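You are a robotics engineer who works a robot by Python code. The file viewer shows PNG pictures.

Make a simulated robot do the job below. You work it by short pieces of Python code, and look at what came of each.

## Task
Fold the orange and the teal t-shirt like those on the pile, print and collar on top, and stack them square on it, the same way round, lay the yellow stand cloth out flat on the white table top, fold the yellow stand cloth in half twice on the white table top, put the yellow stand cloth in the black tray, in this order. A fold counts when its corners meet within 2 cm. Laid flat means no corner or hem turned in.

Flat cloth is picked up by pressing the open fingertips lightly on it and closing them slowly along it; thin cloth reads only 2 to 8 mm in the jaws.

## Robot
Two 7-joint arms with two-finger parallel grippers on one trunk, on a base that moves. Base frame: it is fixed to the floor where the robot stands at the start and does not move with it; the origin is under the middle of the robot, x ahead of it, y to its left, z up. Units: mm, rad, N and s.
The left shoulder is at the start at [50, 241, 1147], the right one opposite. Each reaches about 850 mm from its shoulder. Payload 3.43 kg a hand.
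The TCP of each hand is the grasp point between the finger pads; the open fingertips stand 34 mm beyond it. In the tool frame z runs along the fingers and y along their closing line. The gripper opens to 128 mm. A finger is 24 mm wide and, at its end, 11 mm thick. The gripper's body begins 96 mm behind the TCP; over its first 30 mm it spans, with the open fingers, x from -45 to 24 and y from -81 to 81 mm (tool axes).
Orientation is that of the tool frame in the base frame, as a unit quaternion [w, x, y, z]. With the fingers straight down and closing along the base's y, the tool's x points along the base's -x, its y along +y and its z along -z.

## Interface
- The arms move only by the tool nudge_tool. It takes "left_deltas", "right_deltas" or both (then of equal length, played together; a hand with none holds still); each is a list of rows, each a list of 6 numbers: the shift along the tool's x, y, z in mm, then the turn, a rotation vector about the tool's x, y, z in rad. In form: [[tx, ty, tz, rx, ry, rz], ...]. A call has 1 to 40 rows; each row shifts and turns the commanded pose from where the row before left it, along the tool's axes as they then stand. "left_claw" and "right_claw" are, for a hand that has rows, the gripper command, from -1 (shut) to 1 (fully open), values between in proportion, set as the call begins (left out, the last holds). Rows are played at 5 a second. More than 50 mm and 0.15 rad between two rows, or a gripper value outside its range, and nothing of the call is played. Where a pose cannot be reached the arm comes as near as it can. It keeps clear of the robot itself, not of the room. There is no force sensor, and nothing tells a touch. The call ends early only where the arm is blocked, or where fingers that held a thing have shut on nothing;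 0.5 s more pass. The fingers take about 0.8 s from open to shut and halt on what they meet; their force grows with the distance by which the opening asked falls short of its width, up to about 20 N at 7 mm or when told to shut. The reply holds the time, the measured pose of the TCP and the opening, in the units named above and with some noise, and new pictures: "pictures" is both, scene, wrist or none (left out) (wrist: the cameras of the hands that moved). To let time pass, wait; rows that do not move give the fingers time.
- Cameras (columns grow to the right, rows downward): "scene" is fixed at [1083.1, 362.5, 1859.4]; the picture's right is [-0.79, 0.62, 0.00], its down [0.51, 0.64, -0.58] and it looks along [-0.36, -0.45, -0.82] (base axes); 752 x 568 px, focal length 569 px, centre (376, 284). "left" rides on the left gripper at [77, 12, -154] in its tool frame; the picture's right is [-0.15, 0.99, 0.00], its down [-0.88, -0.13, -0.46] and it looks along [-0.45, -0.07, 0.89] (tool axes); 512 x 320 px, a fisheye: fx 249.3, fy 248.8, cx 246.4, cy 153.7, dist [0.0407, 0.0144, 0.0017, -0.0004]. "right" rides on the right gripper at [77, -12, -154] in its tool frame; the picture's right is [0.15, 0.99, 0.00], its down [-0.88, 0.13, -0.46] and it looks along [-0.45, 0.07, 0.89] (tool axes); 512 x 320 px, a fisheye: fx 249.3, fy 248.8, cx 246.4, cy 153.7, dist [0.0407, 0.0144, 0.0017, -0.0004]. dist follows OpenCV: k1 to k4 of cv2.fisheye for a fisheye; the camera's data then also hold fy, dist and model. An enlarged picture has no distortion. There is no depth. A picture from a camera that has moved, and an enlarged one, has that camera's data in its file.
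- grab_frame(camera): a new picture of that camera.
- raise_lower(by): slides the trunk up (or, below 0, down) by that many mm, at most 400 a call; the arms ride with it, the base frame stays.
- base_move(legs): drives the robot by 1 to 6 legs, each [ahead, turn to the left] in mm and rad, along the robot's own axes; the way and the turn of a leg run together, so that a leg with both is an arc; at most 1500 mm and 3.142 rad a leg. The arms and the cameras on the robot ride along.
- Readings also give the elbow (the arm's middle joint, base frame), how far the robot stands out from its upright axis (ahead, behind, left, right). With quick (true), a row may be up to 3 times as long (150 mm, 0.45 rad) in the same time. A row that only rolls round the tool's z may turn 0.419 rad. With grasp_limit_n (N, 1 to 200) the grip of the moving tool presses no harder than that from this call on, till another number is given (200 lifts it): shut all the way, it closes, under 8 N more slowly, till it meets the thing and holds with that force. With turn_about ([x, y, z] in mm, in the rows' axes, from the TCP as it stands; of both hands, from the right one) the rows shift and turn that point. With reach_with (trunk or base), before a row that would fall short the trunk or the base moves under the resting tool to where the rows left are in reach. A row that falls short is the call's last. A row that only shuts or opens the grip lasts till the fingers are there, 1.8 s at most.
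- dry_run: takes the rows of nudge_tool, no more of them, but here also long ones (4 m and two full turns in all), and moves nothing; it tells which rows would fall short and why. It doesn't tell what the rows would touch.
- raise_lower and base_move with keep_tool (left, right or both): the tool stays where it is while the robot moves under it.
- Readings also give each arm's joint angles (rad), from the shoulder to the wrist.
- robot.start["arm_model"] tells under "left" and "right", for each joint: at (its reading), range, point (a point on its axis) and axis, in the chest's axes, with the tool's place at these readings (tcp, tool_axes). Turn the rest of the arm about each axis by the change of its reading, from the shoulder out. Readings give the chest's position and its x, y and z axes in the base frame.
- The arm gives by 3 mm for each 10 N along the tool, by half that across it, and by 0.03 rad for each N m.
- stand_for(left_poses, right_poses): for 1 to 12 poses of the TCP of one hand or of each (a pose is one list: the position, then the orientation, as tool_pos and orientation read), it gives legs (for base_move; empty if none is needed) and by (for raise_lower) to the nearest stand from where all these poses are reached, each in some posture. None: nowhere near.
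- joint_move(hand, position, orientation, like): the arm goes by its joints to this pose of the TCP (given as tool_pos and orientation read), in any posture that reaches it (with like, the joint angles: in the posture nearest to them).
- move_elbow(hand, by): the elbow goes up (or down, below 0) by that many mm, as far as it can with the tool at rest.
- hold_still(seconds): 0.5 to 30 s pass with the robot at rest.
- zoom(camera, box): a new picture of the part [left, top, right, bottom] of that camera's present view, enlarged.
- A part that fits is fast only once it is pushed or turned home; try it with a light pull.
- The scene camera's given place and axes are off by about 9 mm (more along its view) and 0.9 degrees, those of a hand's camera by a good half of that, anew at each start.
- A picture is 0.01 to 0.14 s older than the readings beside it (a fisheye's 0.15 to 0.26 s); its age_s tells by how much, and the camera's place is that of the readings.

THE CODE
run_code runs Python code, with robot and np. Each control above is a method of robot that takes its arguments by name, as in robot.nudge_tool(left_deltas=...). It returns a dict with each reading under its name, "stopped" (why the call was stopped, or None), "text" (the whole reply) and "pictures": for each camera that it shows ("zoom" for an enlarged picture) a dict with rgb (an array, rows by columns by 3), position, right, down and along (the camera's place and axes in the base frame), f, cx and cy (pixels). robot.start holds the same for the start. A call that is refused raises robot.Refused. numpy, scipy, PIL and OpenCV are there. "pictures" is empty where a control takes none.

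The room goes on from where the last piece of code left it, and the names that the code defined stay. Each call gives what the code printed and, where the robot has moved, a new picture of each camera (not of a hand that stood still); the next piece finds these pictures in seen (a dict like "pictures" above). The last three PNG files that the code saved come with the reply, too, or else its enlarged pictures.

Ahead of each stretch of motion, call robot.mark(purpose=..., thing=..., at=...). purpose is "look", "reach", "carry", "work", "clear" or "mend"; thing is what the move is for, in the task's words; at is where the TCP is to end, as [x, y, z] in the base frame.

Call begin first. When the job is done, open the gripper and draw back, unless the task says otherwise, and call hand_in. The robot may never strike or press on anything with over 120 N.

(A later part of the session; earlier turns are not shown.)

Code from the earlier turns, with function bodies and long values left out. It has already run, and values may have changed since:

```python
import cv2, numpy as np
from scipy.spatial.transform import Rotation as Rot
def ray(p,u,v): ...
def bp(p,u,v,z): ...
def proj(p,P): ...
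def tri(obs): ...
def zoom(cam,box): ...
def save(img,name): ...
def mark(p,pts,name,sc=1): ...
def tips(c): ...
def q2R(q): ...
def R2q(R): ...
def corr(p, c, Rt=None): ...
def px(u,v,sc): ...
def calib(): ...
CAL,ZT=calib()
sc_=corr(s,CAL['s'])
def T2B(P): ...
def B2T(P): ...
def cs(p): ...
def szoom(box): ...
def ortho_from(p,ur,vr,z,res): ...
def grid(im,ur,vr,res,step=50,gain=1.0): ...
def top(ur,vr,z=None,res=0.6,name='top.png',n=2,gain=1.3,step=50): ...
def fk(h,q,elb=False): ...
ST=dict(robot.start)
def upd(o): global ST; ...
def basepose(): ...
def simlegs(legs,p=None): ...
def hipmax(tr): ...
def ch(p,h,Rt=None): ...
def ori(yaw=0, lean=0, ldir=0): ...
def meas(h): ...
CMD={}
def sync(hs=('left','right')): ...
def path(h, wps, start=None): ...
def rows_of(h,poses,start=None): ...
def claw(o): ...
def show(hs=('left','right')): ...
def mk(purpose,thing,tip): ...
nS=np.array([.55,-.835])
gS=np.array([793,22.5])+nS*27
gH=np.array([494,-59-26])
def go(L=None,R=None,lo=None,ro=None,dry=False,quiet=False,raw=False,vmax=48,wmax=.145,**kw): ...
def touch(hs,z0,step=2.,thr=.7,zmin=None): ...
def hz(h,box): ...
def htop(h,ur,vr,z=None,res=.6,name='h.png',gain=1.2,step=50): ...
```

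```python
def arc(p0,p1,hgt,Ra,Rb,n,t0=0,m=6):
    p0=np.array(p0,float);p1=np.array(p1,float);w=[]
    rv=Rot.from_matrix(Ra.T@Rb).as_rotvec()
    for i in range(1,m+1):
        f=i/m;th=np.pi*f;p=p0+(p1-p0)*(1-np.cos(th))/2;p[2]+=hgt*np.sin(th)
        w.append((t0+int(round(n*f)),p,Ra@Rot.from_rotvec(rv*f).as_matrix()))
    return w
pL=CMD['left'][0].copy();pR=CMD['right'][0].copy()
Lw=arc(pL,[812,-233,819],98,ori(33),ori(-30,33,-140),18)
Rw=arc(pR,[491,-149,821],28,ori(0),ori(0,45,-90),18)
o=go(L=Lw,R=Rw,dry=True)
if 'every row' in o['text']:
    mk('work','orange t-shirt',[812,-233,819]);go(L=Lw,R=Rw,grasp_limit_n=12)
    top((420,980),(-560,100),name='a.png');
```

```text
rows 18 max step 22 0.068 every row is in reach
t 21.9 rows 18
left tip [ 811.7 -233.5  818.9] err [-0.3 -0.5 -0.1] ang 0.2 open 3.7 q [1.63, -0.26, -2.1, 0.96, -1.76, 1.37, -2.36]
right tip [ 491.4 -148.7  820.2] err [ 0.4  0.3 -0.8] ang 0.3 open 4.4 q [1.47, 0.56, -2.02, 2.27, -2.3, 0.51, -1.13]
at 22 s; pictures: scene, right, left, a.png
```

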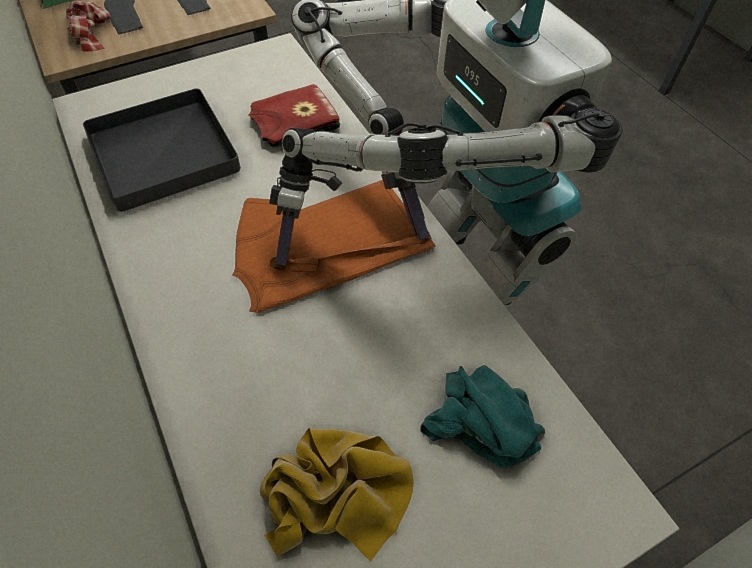

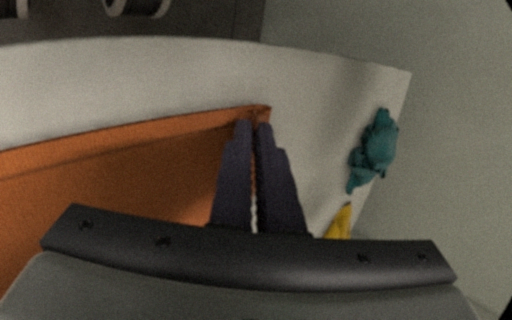

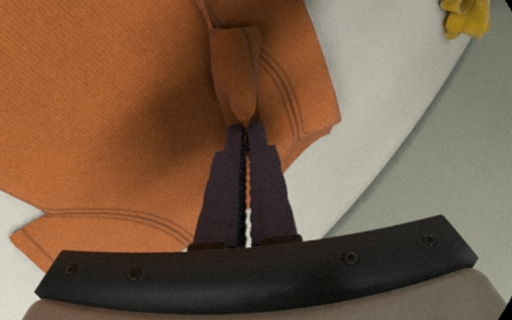

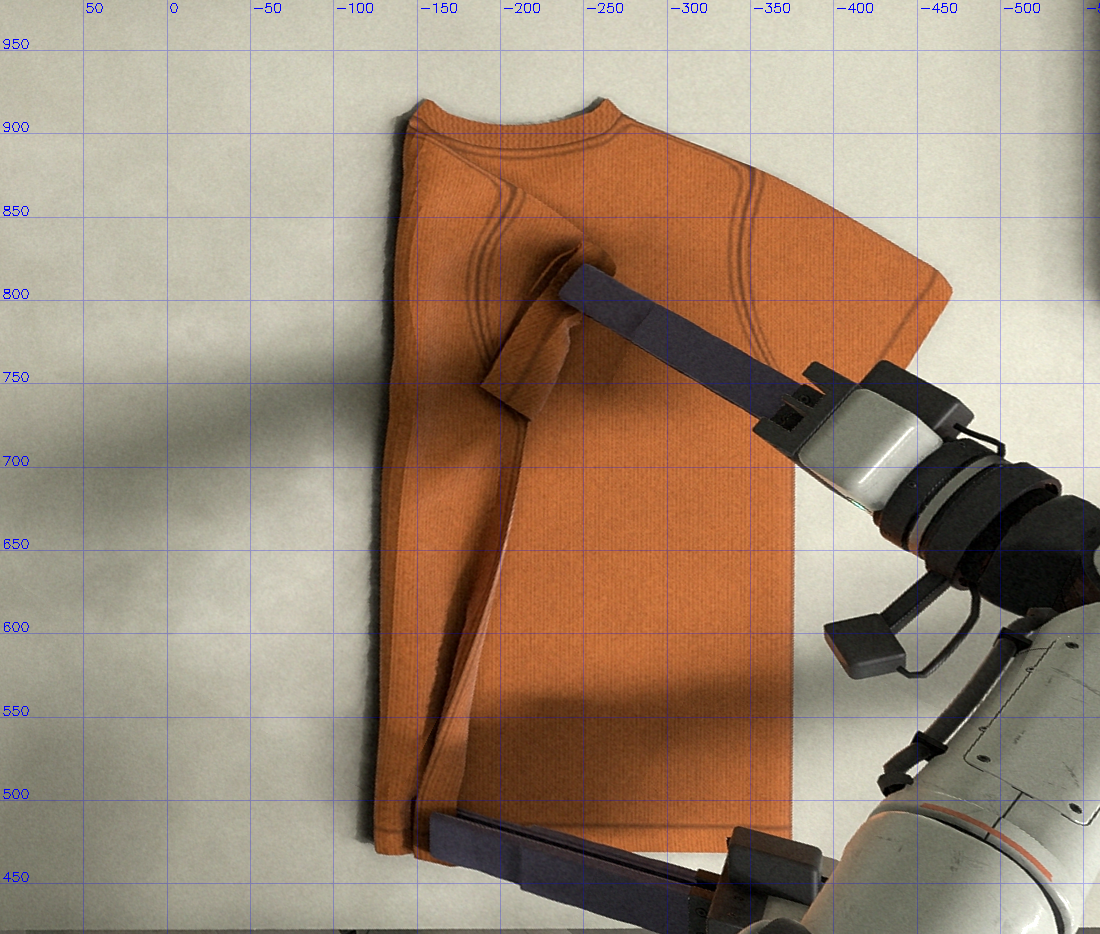

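```python
def sz(c,w,name,gain=1.5):
    q=proj(sc_,T2B(c));p=szoom([max(0,q[0]-w/2),max(0,q[1]-w*.377),min(752,q[0]+w/2),min(568,q[1]+w*.377)])
    save(np.clip(p['rgb']*gain,0,255).astype(np.uint8),name);return p
def hs(h,box,name,gain=1.4):
    p=hz(h,box);save(np.clip(p['rgb']*gain,0,255).astype(np.uint8),name);return p
sz([800,-210,810],125,'a.png');sz([520,-150,810],125,'b.png');hs('left',[160,0,340,180],'c.png');
```

```text
at 22 s; pictures: a.png, b.png, c.png
```

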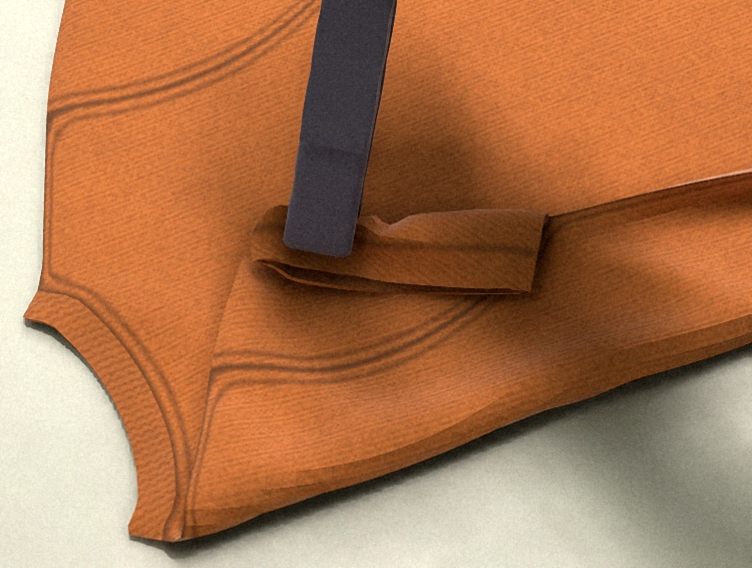

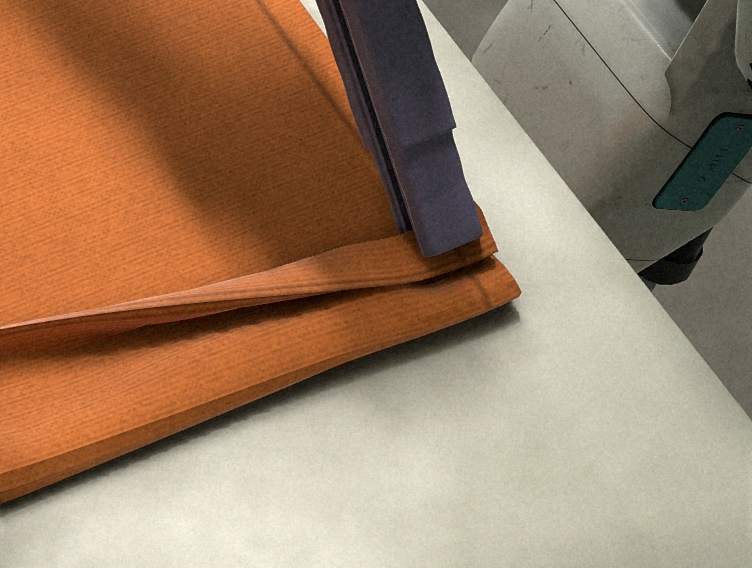

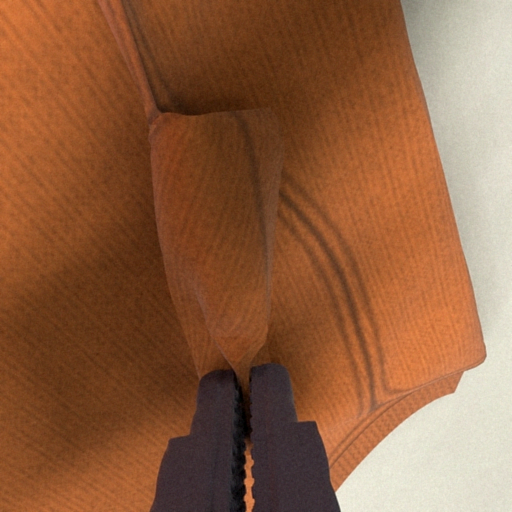

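```python
mk('work','orange t-shirt',[812,-202,819])
go(L=[(4,[813,-170,872],ori(-25,25,-140)),(9,[813,-202,820],ori(-30,40,-128))],R=[(4,[491,-140,826],None),(9,[491,-143,821],ori(0,50,-90))])
top((420,980),(-560,100),name='a.png');
```

```text
t 24.8 rows 9
left tip [ 813.1 -201.3  819.9] err [ 0.1  0.7 -0.1] ang 0.3 open 3.7 q [1.48, -0.28, -1.93, 0.83, -2.03, 1.6, -2.47]
right tip [ 491.3 -143.   820.2] err [ 0.3  0.  -0.8] ang 0.1 open 4.4 q [1.38, 0.61, -2.0, 2.26, -2.39, 0.43, -1.14]
at 25 s; pictures: scene, right, left, a.png
```

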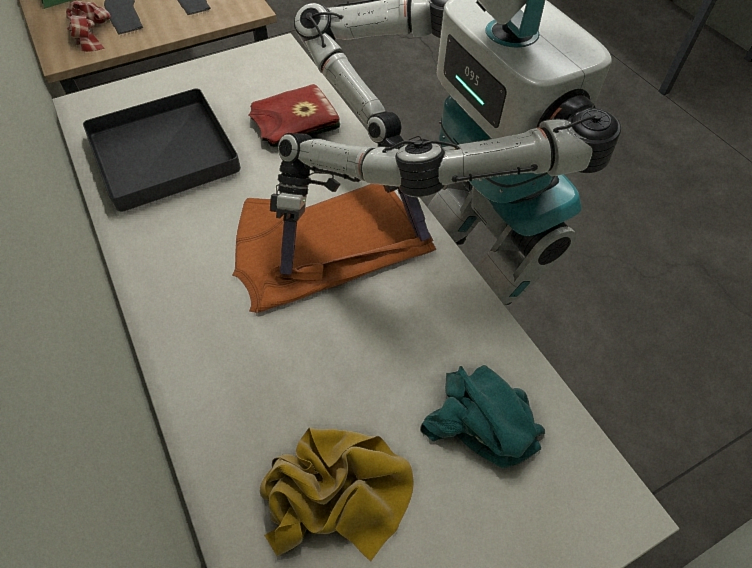

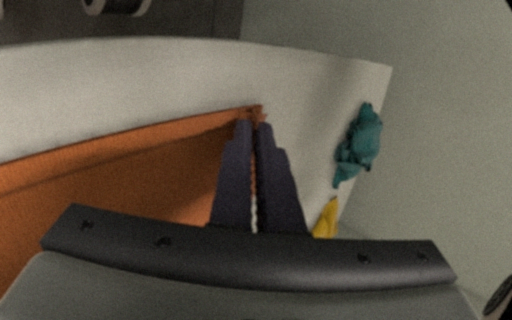

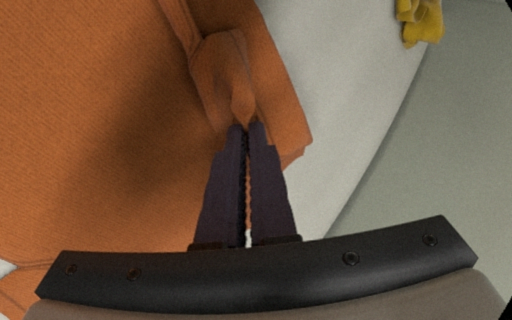

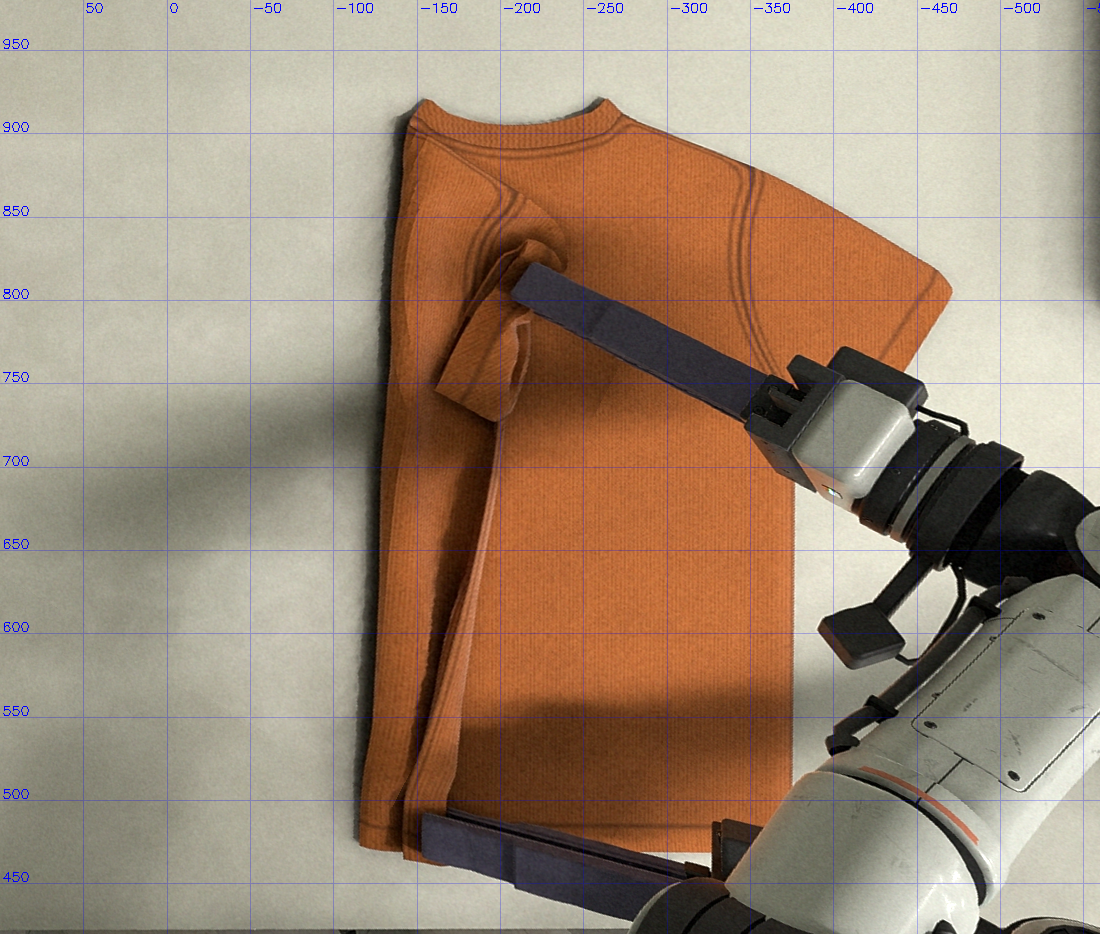

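```python
mk('mend','orange t-shirt',[813,-222,819])
Lw=[(5,[814,-150,905],ori(-15,15,-150)),(9,[814,-98,908],ori(0,5,180)),(12,[814,-122,919],ori(-8,12,-160)),(17,[813,-172,869],ori(-20,28,-135)),(23,[813,-222,819],ori(-30,42,-132))]
Rw=[(5,[491,-128,834],ori(0,35,-90)),(9,[491,-112,834],ori(0,20,-90)),(12,[491,-122,837],ori(0,25,-90)),(17,[491,-134,828],ori(0,40,-90)),(23,[491,-146,819],ori(0,50,-90))]
o=go(L=Lw,R=Rw,dry=True)
if 'every row' in o['text']:
    go(L=Lw,R=Rw)
    top((420,980),(-560,100),name='a.png');
```

```text
rows 23 max step 30 0.110 every row is in reach
t 29.9 rows 23
left tip [ 812.7 -220.3  820.7] err [-0.3  1.7  1.7] ang 1.8 open 3.7 q [1.48, -0.31, -1.94, 0.84, -2.04, 1.58, -2.41]
right tip [ 490.9 -146.4  818.3] err [-0.1 -0.4 -0.7] ang 0.4 open 4.1 q [1.41, 0.62, -2.03, 2.27, -2.41, 0.41, -1.12]
at 30 s; pictures: scene, right, left, a.png
```

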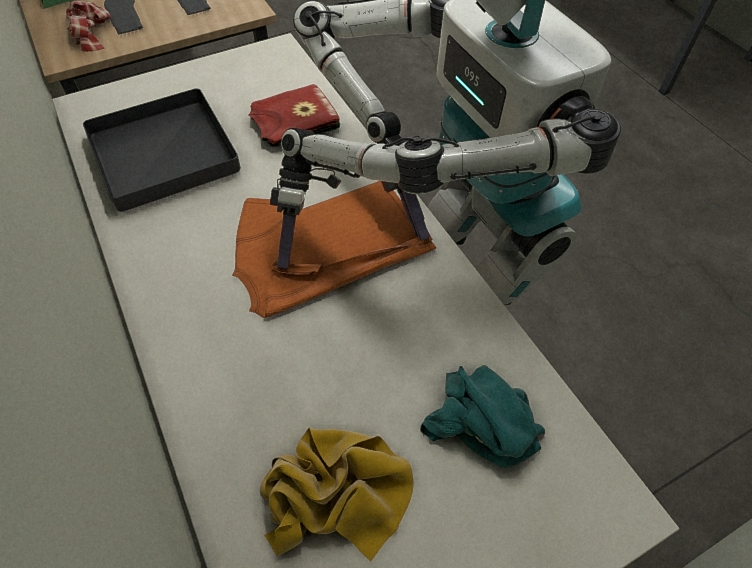

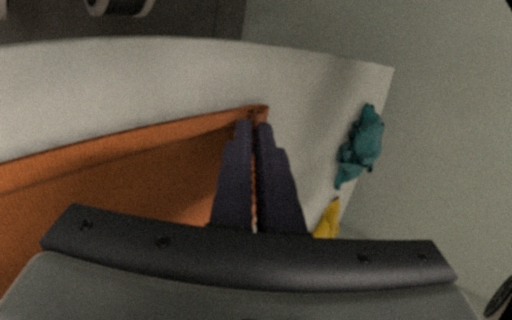

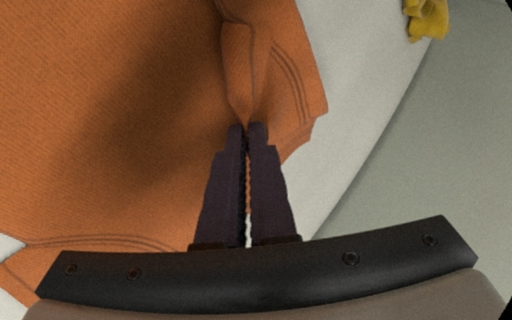

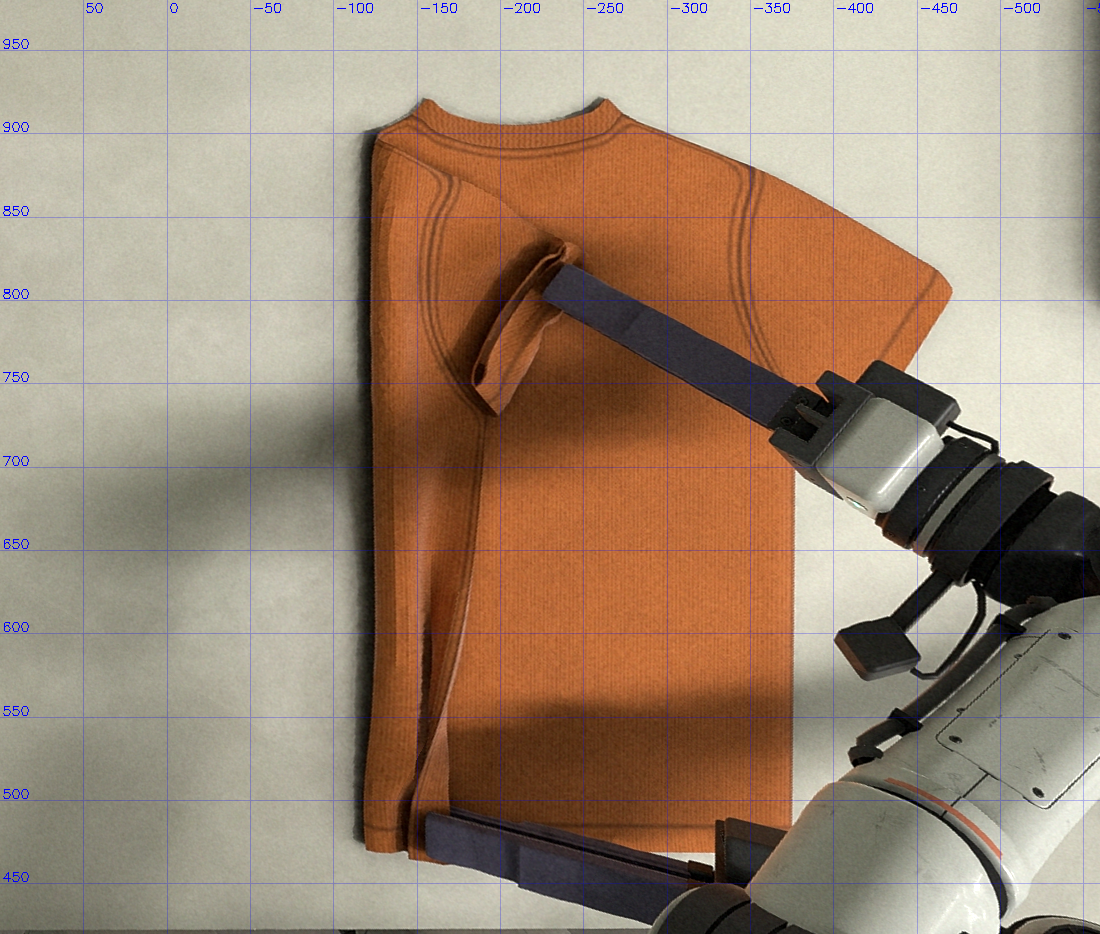

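```python
mk('clear','orange t-shirt',[760,-260,880])
Lw=[(2,None,None),(6,[797,-246,822],ori(-30,36,-145)),(10,[765,-262,875],ori(-25,25,-160))]
Rw=[(2,None,None),(6,[491,-185,821],None),(10,[500,-235,870],ori(0,35,-90))]
o=go(L=Lw,R=Rw,dry=True)
if 'every row' in o['text']:
    go(L=Lw,R=Rw,lo=22,ro=20,grasp_limit_n=200)
    top((420,980),(-560,100),name='a.png');
```

```text
rows 10 max step 24 0.066 every row is in reach
t 32.8 rows 10
left tip [ 766.2 -259.7  878.7] err [1.2 2.3 3.7] ang 1.9 open 21.8 q [1.61, -0.0, -1.7, 1.36, -1.93, 1.5, -2.16]
right tip [ 500.1 -235.6  869.5] err [ 0.1 -0.6 -0.5] ang 0.3 open 20.1 q [1.96, 0.7, -2.22, 2.42, -1.74, 0.48, -1.45]
at 33 s; pictures: scene, right, left, a.png
```

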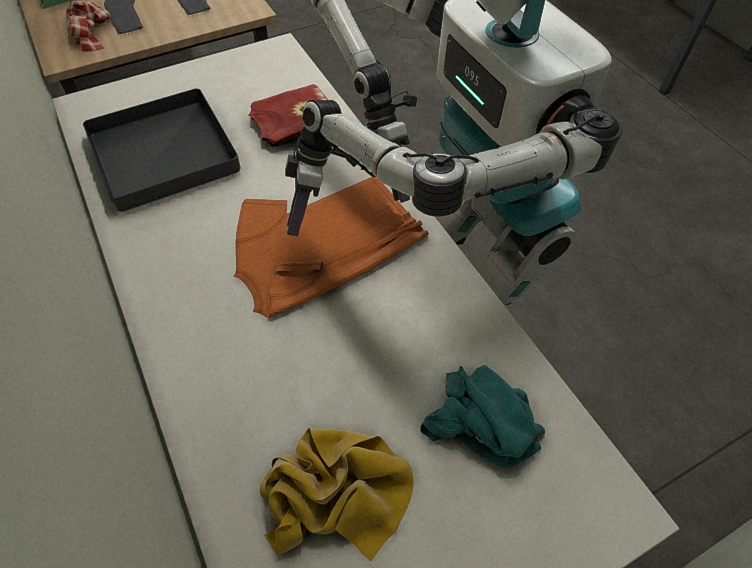

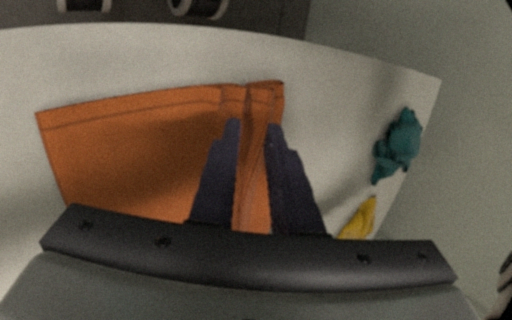

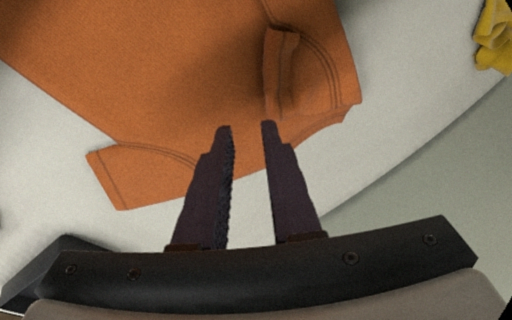

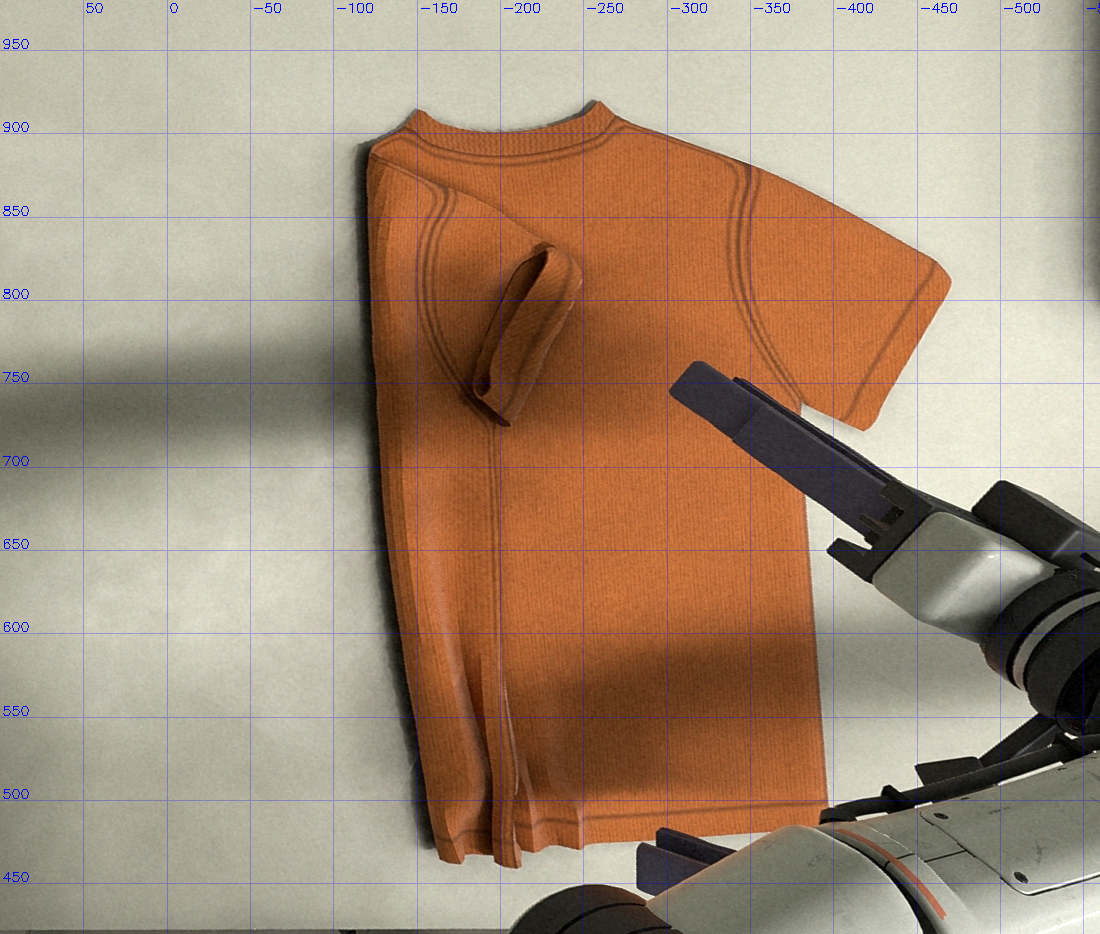

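```python
sync(['left'])
sz([800,-210,810],125,'a.png');sz([520,-200,810],125,'b.png');hs('right',[170,50,330,210],'c.png');
```

```text
at 33 s; pictures: a.png, b.png, c.png
```

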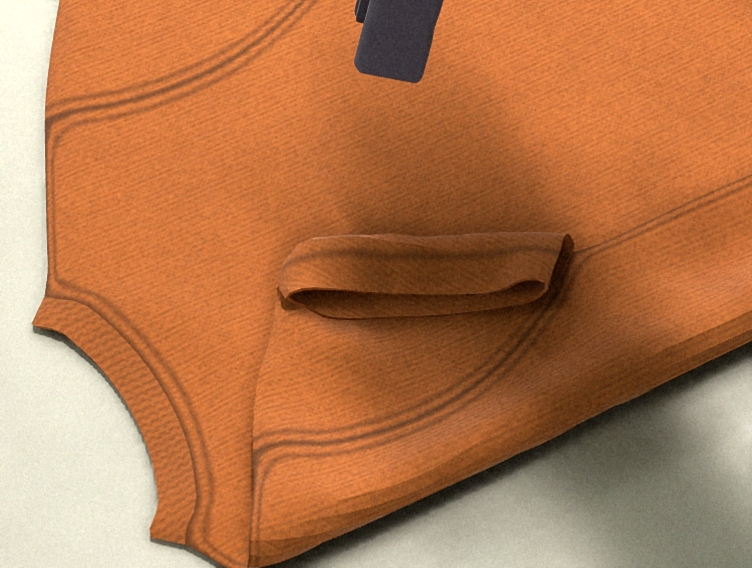

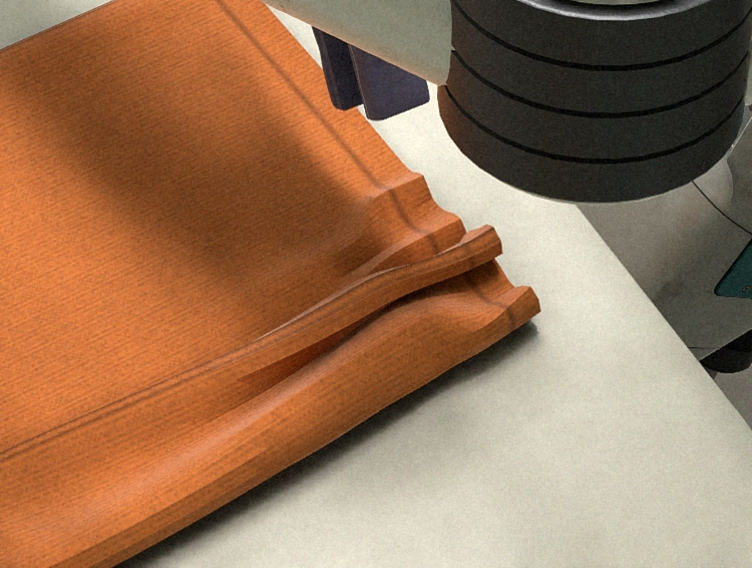

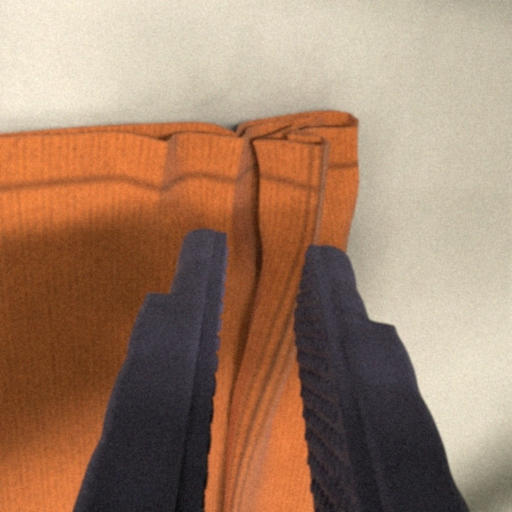

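```python
def htop(h,ur,vr,z=None,res=.4,name='h.png',gain=1.3,step=20):
    z=ZT+8 if z is None else z
    p=ch(robot.grab_frame(camera=h)['pictures'][h],h)
    im,ok=ortho_from(p,ur,vr,z,res)
    c=proj(p,T2B([[a,b,z] for a in ur for b in vr]));lo=np.maximum(c.min(0),0);hi=np.minimum(c.max(0),[512,320])
    try:
        im2,ok2=ortho_from(hz(h,[lo[0],lo[1],hi[0],hi[1]]),ur,vr,z,res);im[ok2]=im2[ok2]
    except Exception as e: print(e)
    save(grid(im,ur,vr,res,step,gain),name)
htop('right',(440,620),(-420,-120),name='a.png',res=.3)
top((440,620),(-300,-120),z=807,res=.25,name='b.png',n=1,step=20);
top((700,930),(-330,-100),z=807,res=.25,name='c.png',n=1,step=20);
```

```text
at 33 s; pictures: a.png, b.png, c.png
```

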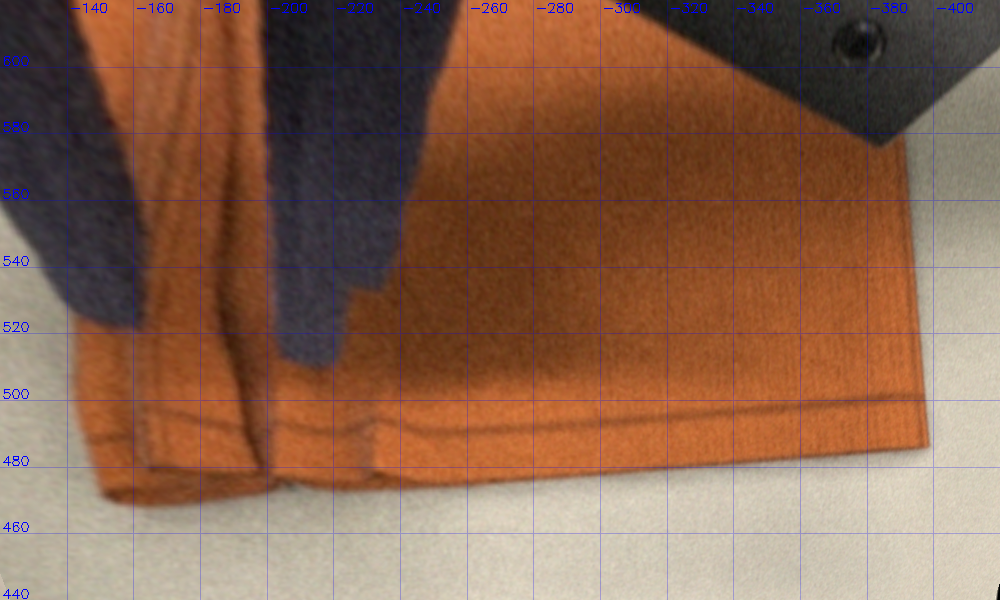

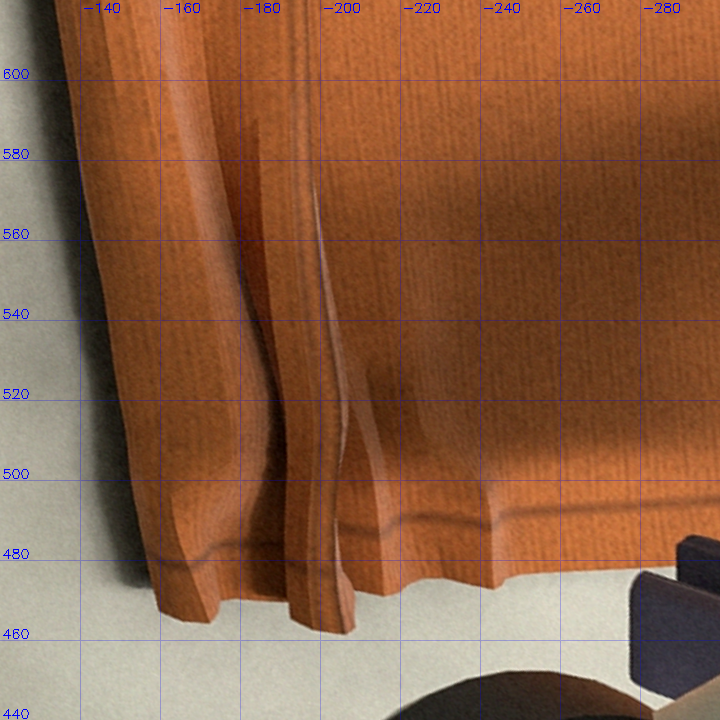

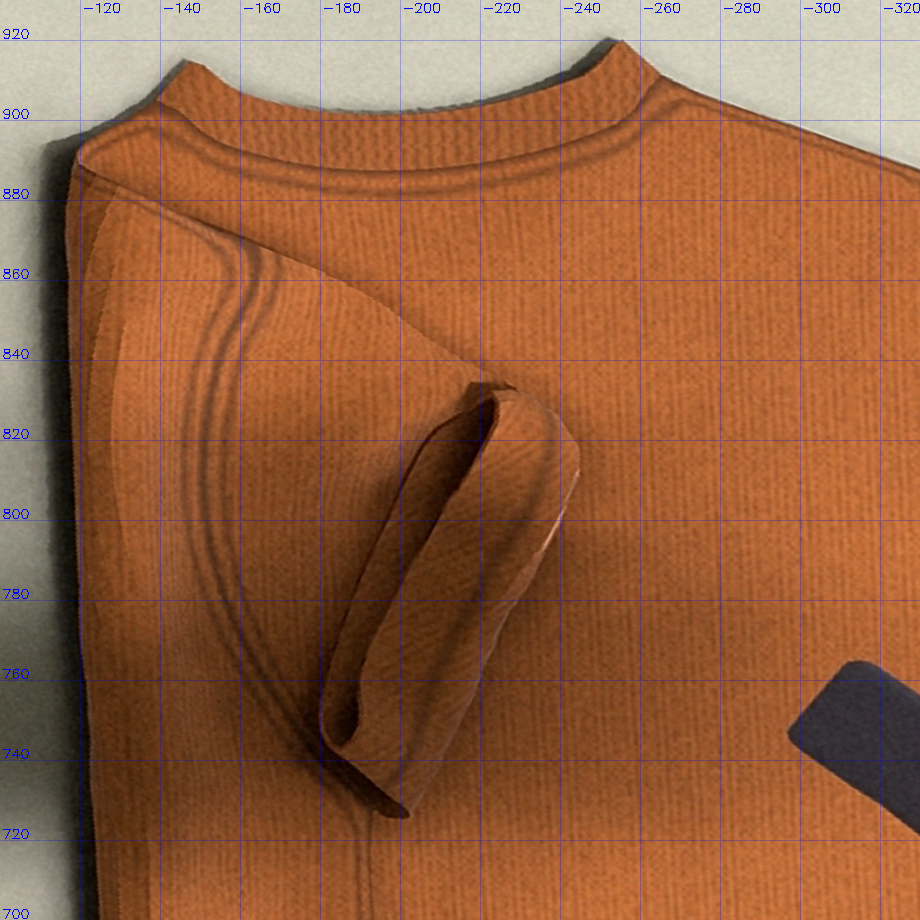

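```python
dC=np.array([-.47,-.883]);c0=np.array([795,-192.])
Rc=ori(-28,12,170)
Lw=[(4,[*(c0-dC*22),850],Rc),(7,[*(c0-dC*24),815],None),(13,[*(c0+dC*55),812.5],ori(-28,16,170)),(16,[*(c0+dC*80),815],ori(-28,18,170)),(19,[*(c0+dC*88),850],ori(-28,18,170))]
Rw=[(8,[495,-260,880],ori(0,30,-90))]
o=go(L=Lw,dry=True)
if 'every row' in o['text']:
    mk('mend','orange t-shirt',Lw[-1][1]);go(L=Lw,lo=0)
    top((420,980),(-560,100),name='a.png');
```

```text
rows 19 max step 36 0.065 every row is in reach
t 37.0 rows 19
left tip [ 753.  -269.2  849.5] err [-0.6  0.5 -0.5] ang 0.3 open 0.0 q [1.52, 0.12, -1.64, 1.43, -1.9, 1.37, -2.27]
at 37 s; pictures: scene, left, a.png
```

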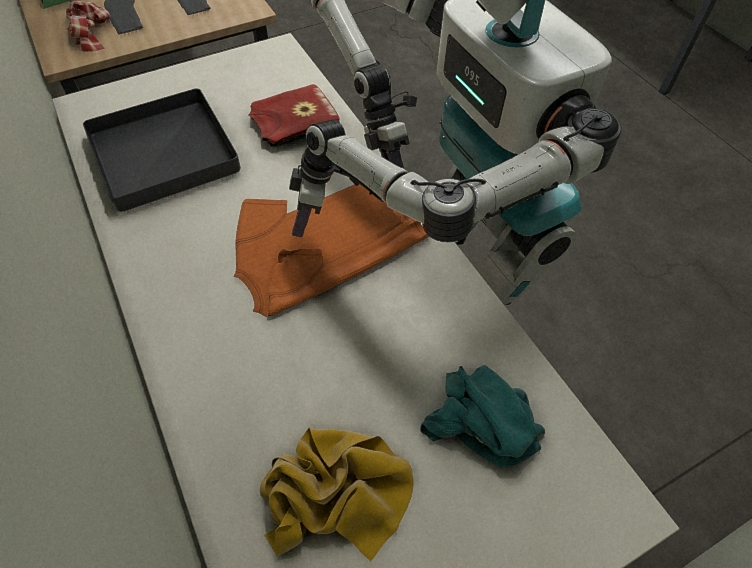

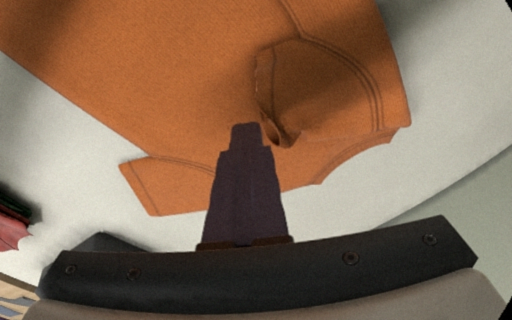

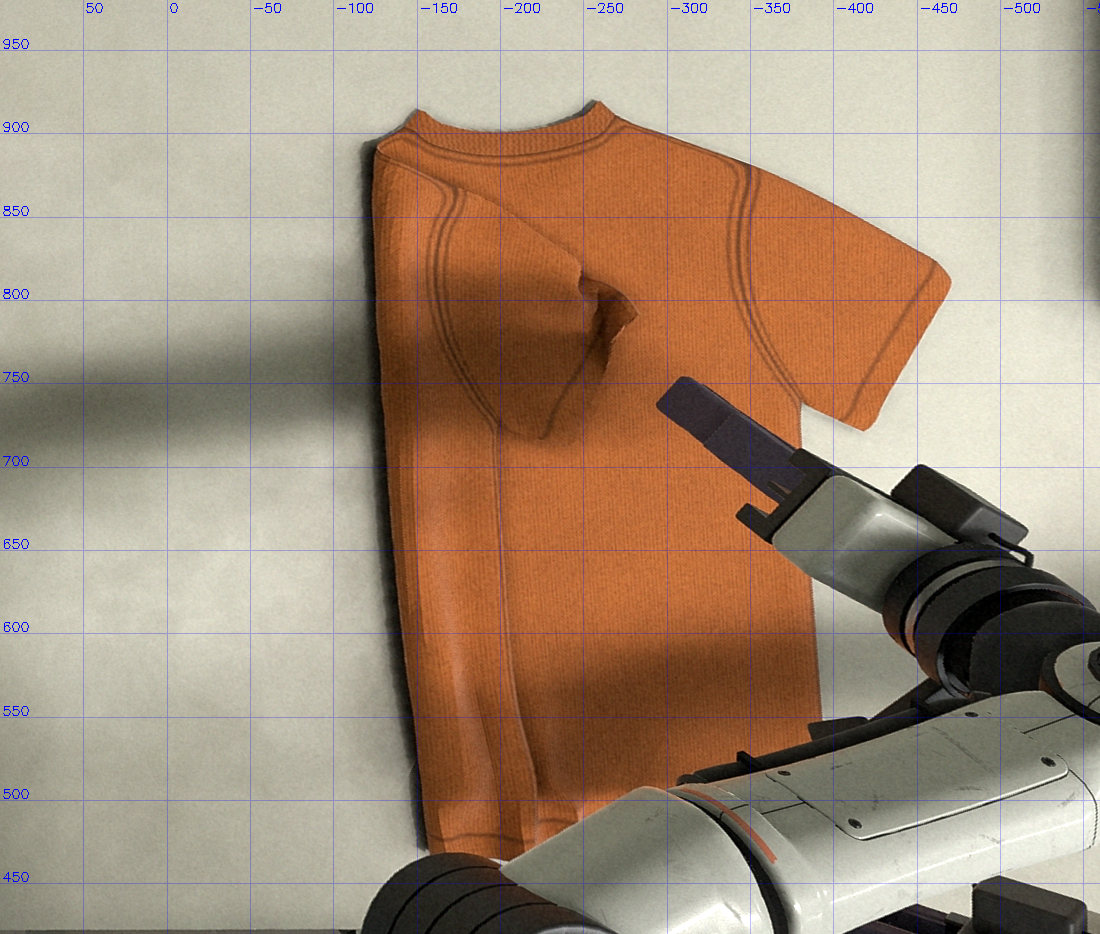

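```python
sz([800,-210,810],125,'a.png');hs('left',[200,20,360,180],'b.png');htop('right',(440,620),(-420,-120),name='c.png',res=.3)
```

```text
at 37 s; pictures: a.png, b.png, c.png
```

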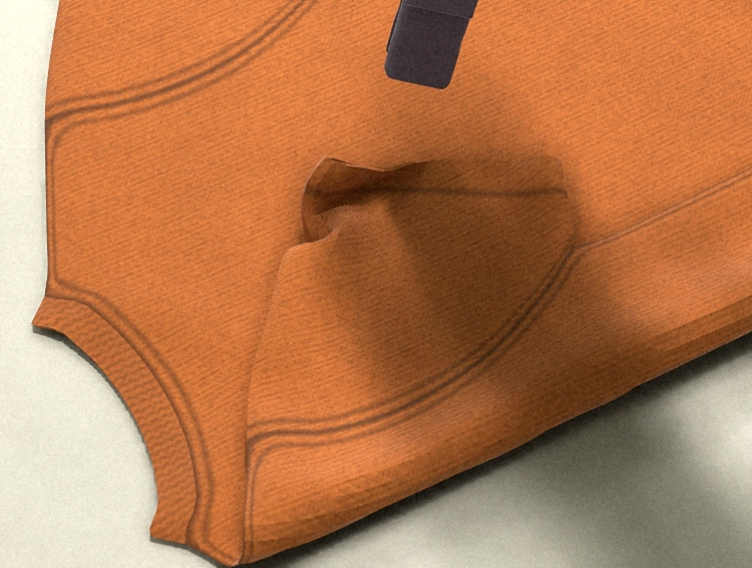

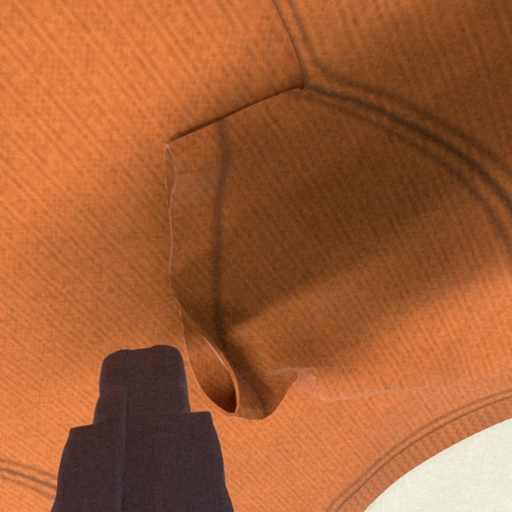

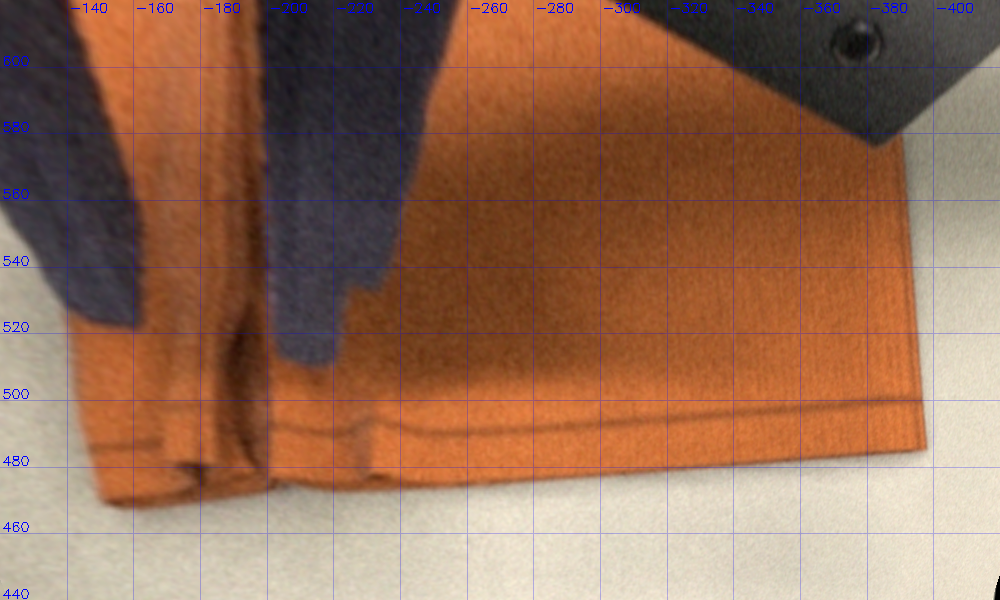

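```python
def low(lean,op=0): 
    a=np.radians(lean);return (op/2+7)*np.sin(a)+4-4*np.cos(a)
Lw=[(7,[560,-175,880],ori(0,15,90)),(10,[497,-168,835],ori(0,25,90)),(14,[494,-167,806.2+low(25)-1],None)]
Rw=[(7,[505,-350,850],ori(0,15,-90)),(10,[505,-360,822],ori(0,10,-90)),(14,[505,-360,804+low(10)-1.5],None)]
o=go(L=Lw,R=Rw,dry=True)
if 'every row' in o['text']:
    mk('mend','orange t-shirt',Lw[-1][1]);go(L=Lw,R=Rw,ro=0)
```

```text
rows 14 max step 41 0.092 every row is in reach
t 40.2 rows 14
left tip [ 493.6 -165.7  808.2] err [-0.4  1.3 -0.3] ang 0.3 open 0.0 q [1.16, 0.91, -1.55, 2.42, -1.94, 1.12, -1.64]
right tip [ 505.1 -359.7  805.4] err [0.1 0.3 1.6] ang 0.1 open 0.0 q [1.83, 0.81, -2.18, 2.4, -1.77, 0.99, -1.56]
at 40 s; pictures: scene, right, left
```

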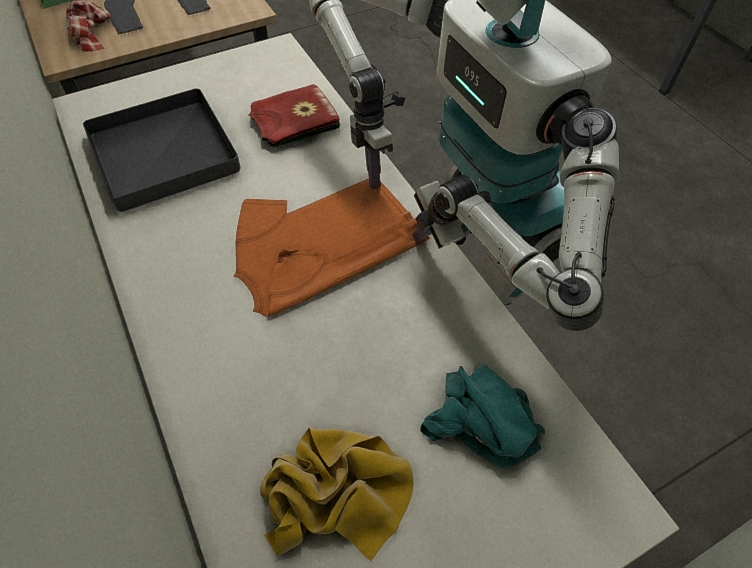

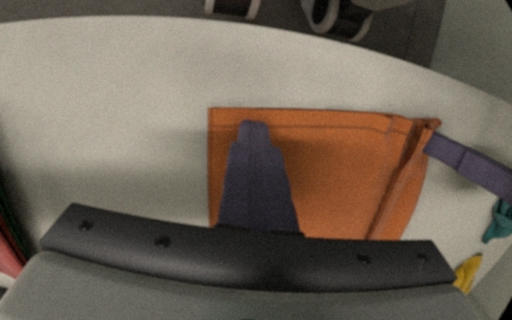

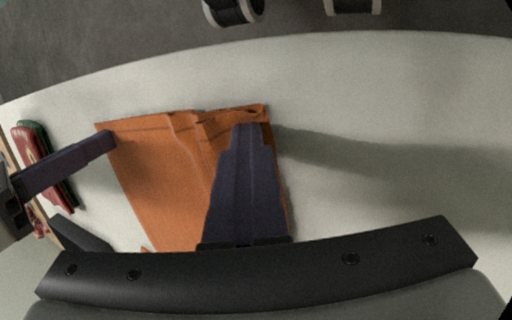

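```python
zl=CMD['left'][0][2]-2;zr_=CMD['right'][0][2]
go(L=[(2,[494,-167,zl],None),(8,[493,-136,zl],None)],R=[(2,None,None),(4,None,None),(8,[499,-346,zr_],None)])
top((420,980),(-560,100),name='a.png');hs('left',[130,50,330,210],'b.png');hs('right',[320,80,480,240],'c.png');
```

```text
t 42.3 rows 8
left tip [ 493.2 -135.2  807.7] err [0.2 0.8 1.2] ang 0.4 open 0.0 q [1.15, 1.04, -1.55, 2.44, -1.9, 1.08, -1.75]
right tip [ 499.4 -346.2  805.4] err [ 0.4 -0.2  1.6] ang 0.2 open 0.0 q [1.81, 0.75, -2.15, 2.41, -1.79, 0.99, -1.49]
at 42 s; pictures: scene, right, left, a.png, b.png, c.png
```

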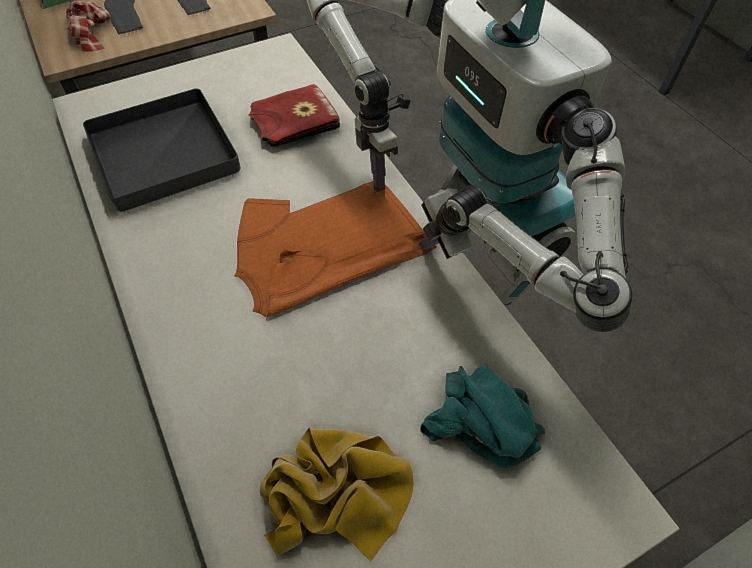

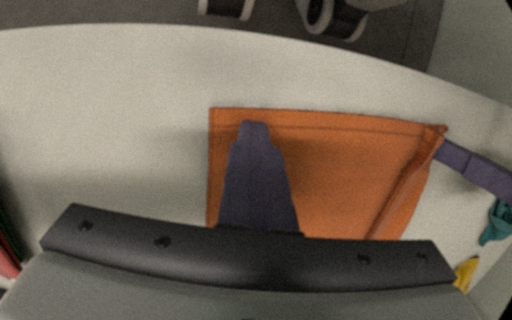

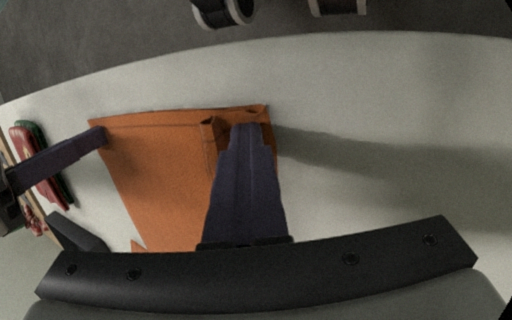

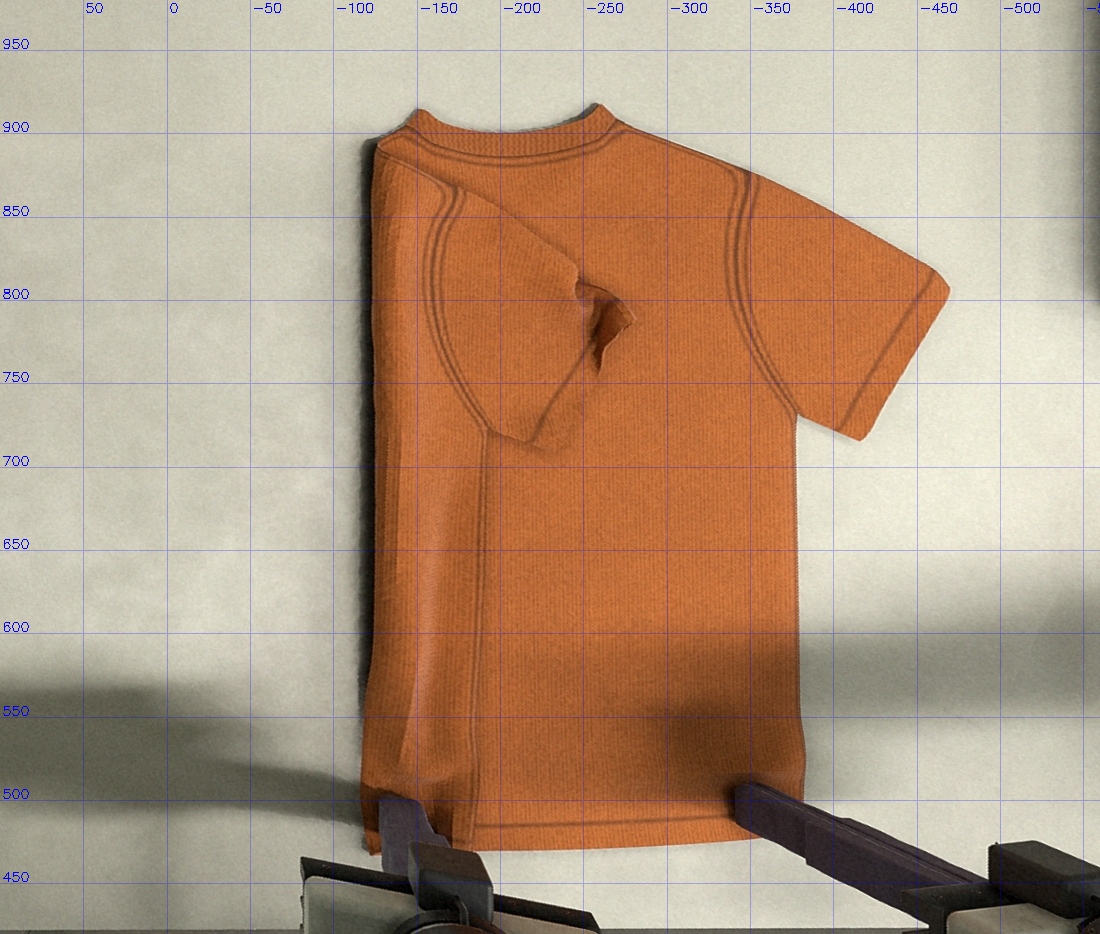

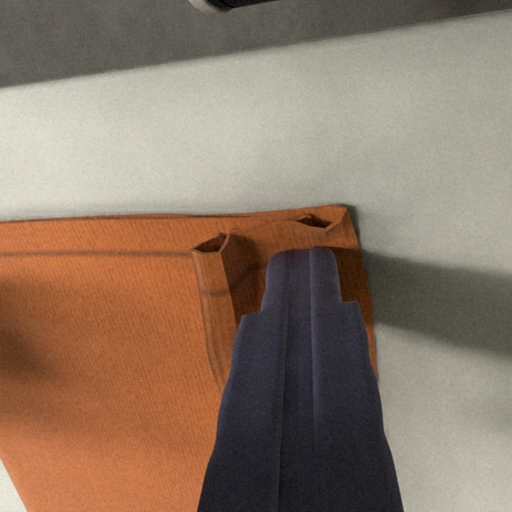

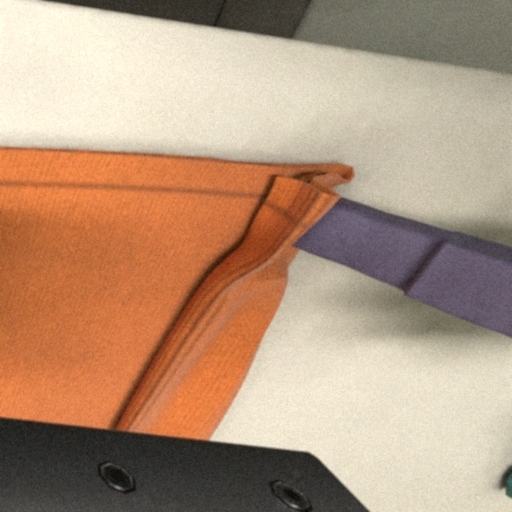

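```python
nS=np.array([.5,.866]);gS=np.array([782,-456])+nS*(13+4);gH=np.array([499,-381+13+4])
Lw=[(2,[493,-137,813.5],None),(8,[493,-205,812],ori(0,10,90)),(11,[495,-250,835],ori(0)),(16,[*gH,835],ori(0))]
Rw=[(3,[500,-347,835],None),(11,[720,-440,870],ori(-22)),(16,[*gS,835],ori(-30))]
o=go(L=Lw,R=Rw,dry=True)
if 'every row' in o['text']:
    mk('reach','orange t-shirt',[*gS,835]);go(L=Lw,R=Rw)
    top((420,980),(-560,100),name='a.png');htop('left',(440,620),(-420,-100),z=804,name='b.png',res=.3);htop('right',(690,900),(-520,-220),z=804,name='c.png',res=.3)
```

```text
rows 16 max step 41 0.058 every row is in reach
t 45.9 rows 16
left tip [ 498.3 -362.6  834.1] err [-0.7  1.4 -0.9] ang 0.3 open 0.0 q [1.38, -0.21, -1.56, 1.64, -1.76, 1.64, -1.3]
right tip [ 790.4 -441.3  833.6] err [-0.1  0.  -1.4] ang 0.1 open 0.0 q [1.75, 0.48, -2.05, 1.2, -1.27, 1.26, -1.98]
at 46 s; pictures: scene, right, left, a.png, b.png, c.png
```

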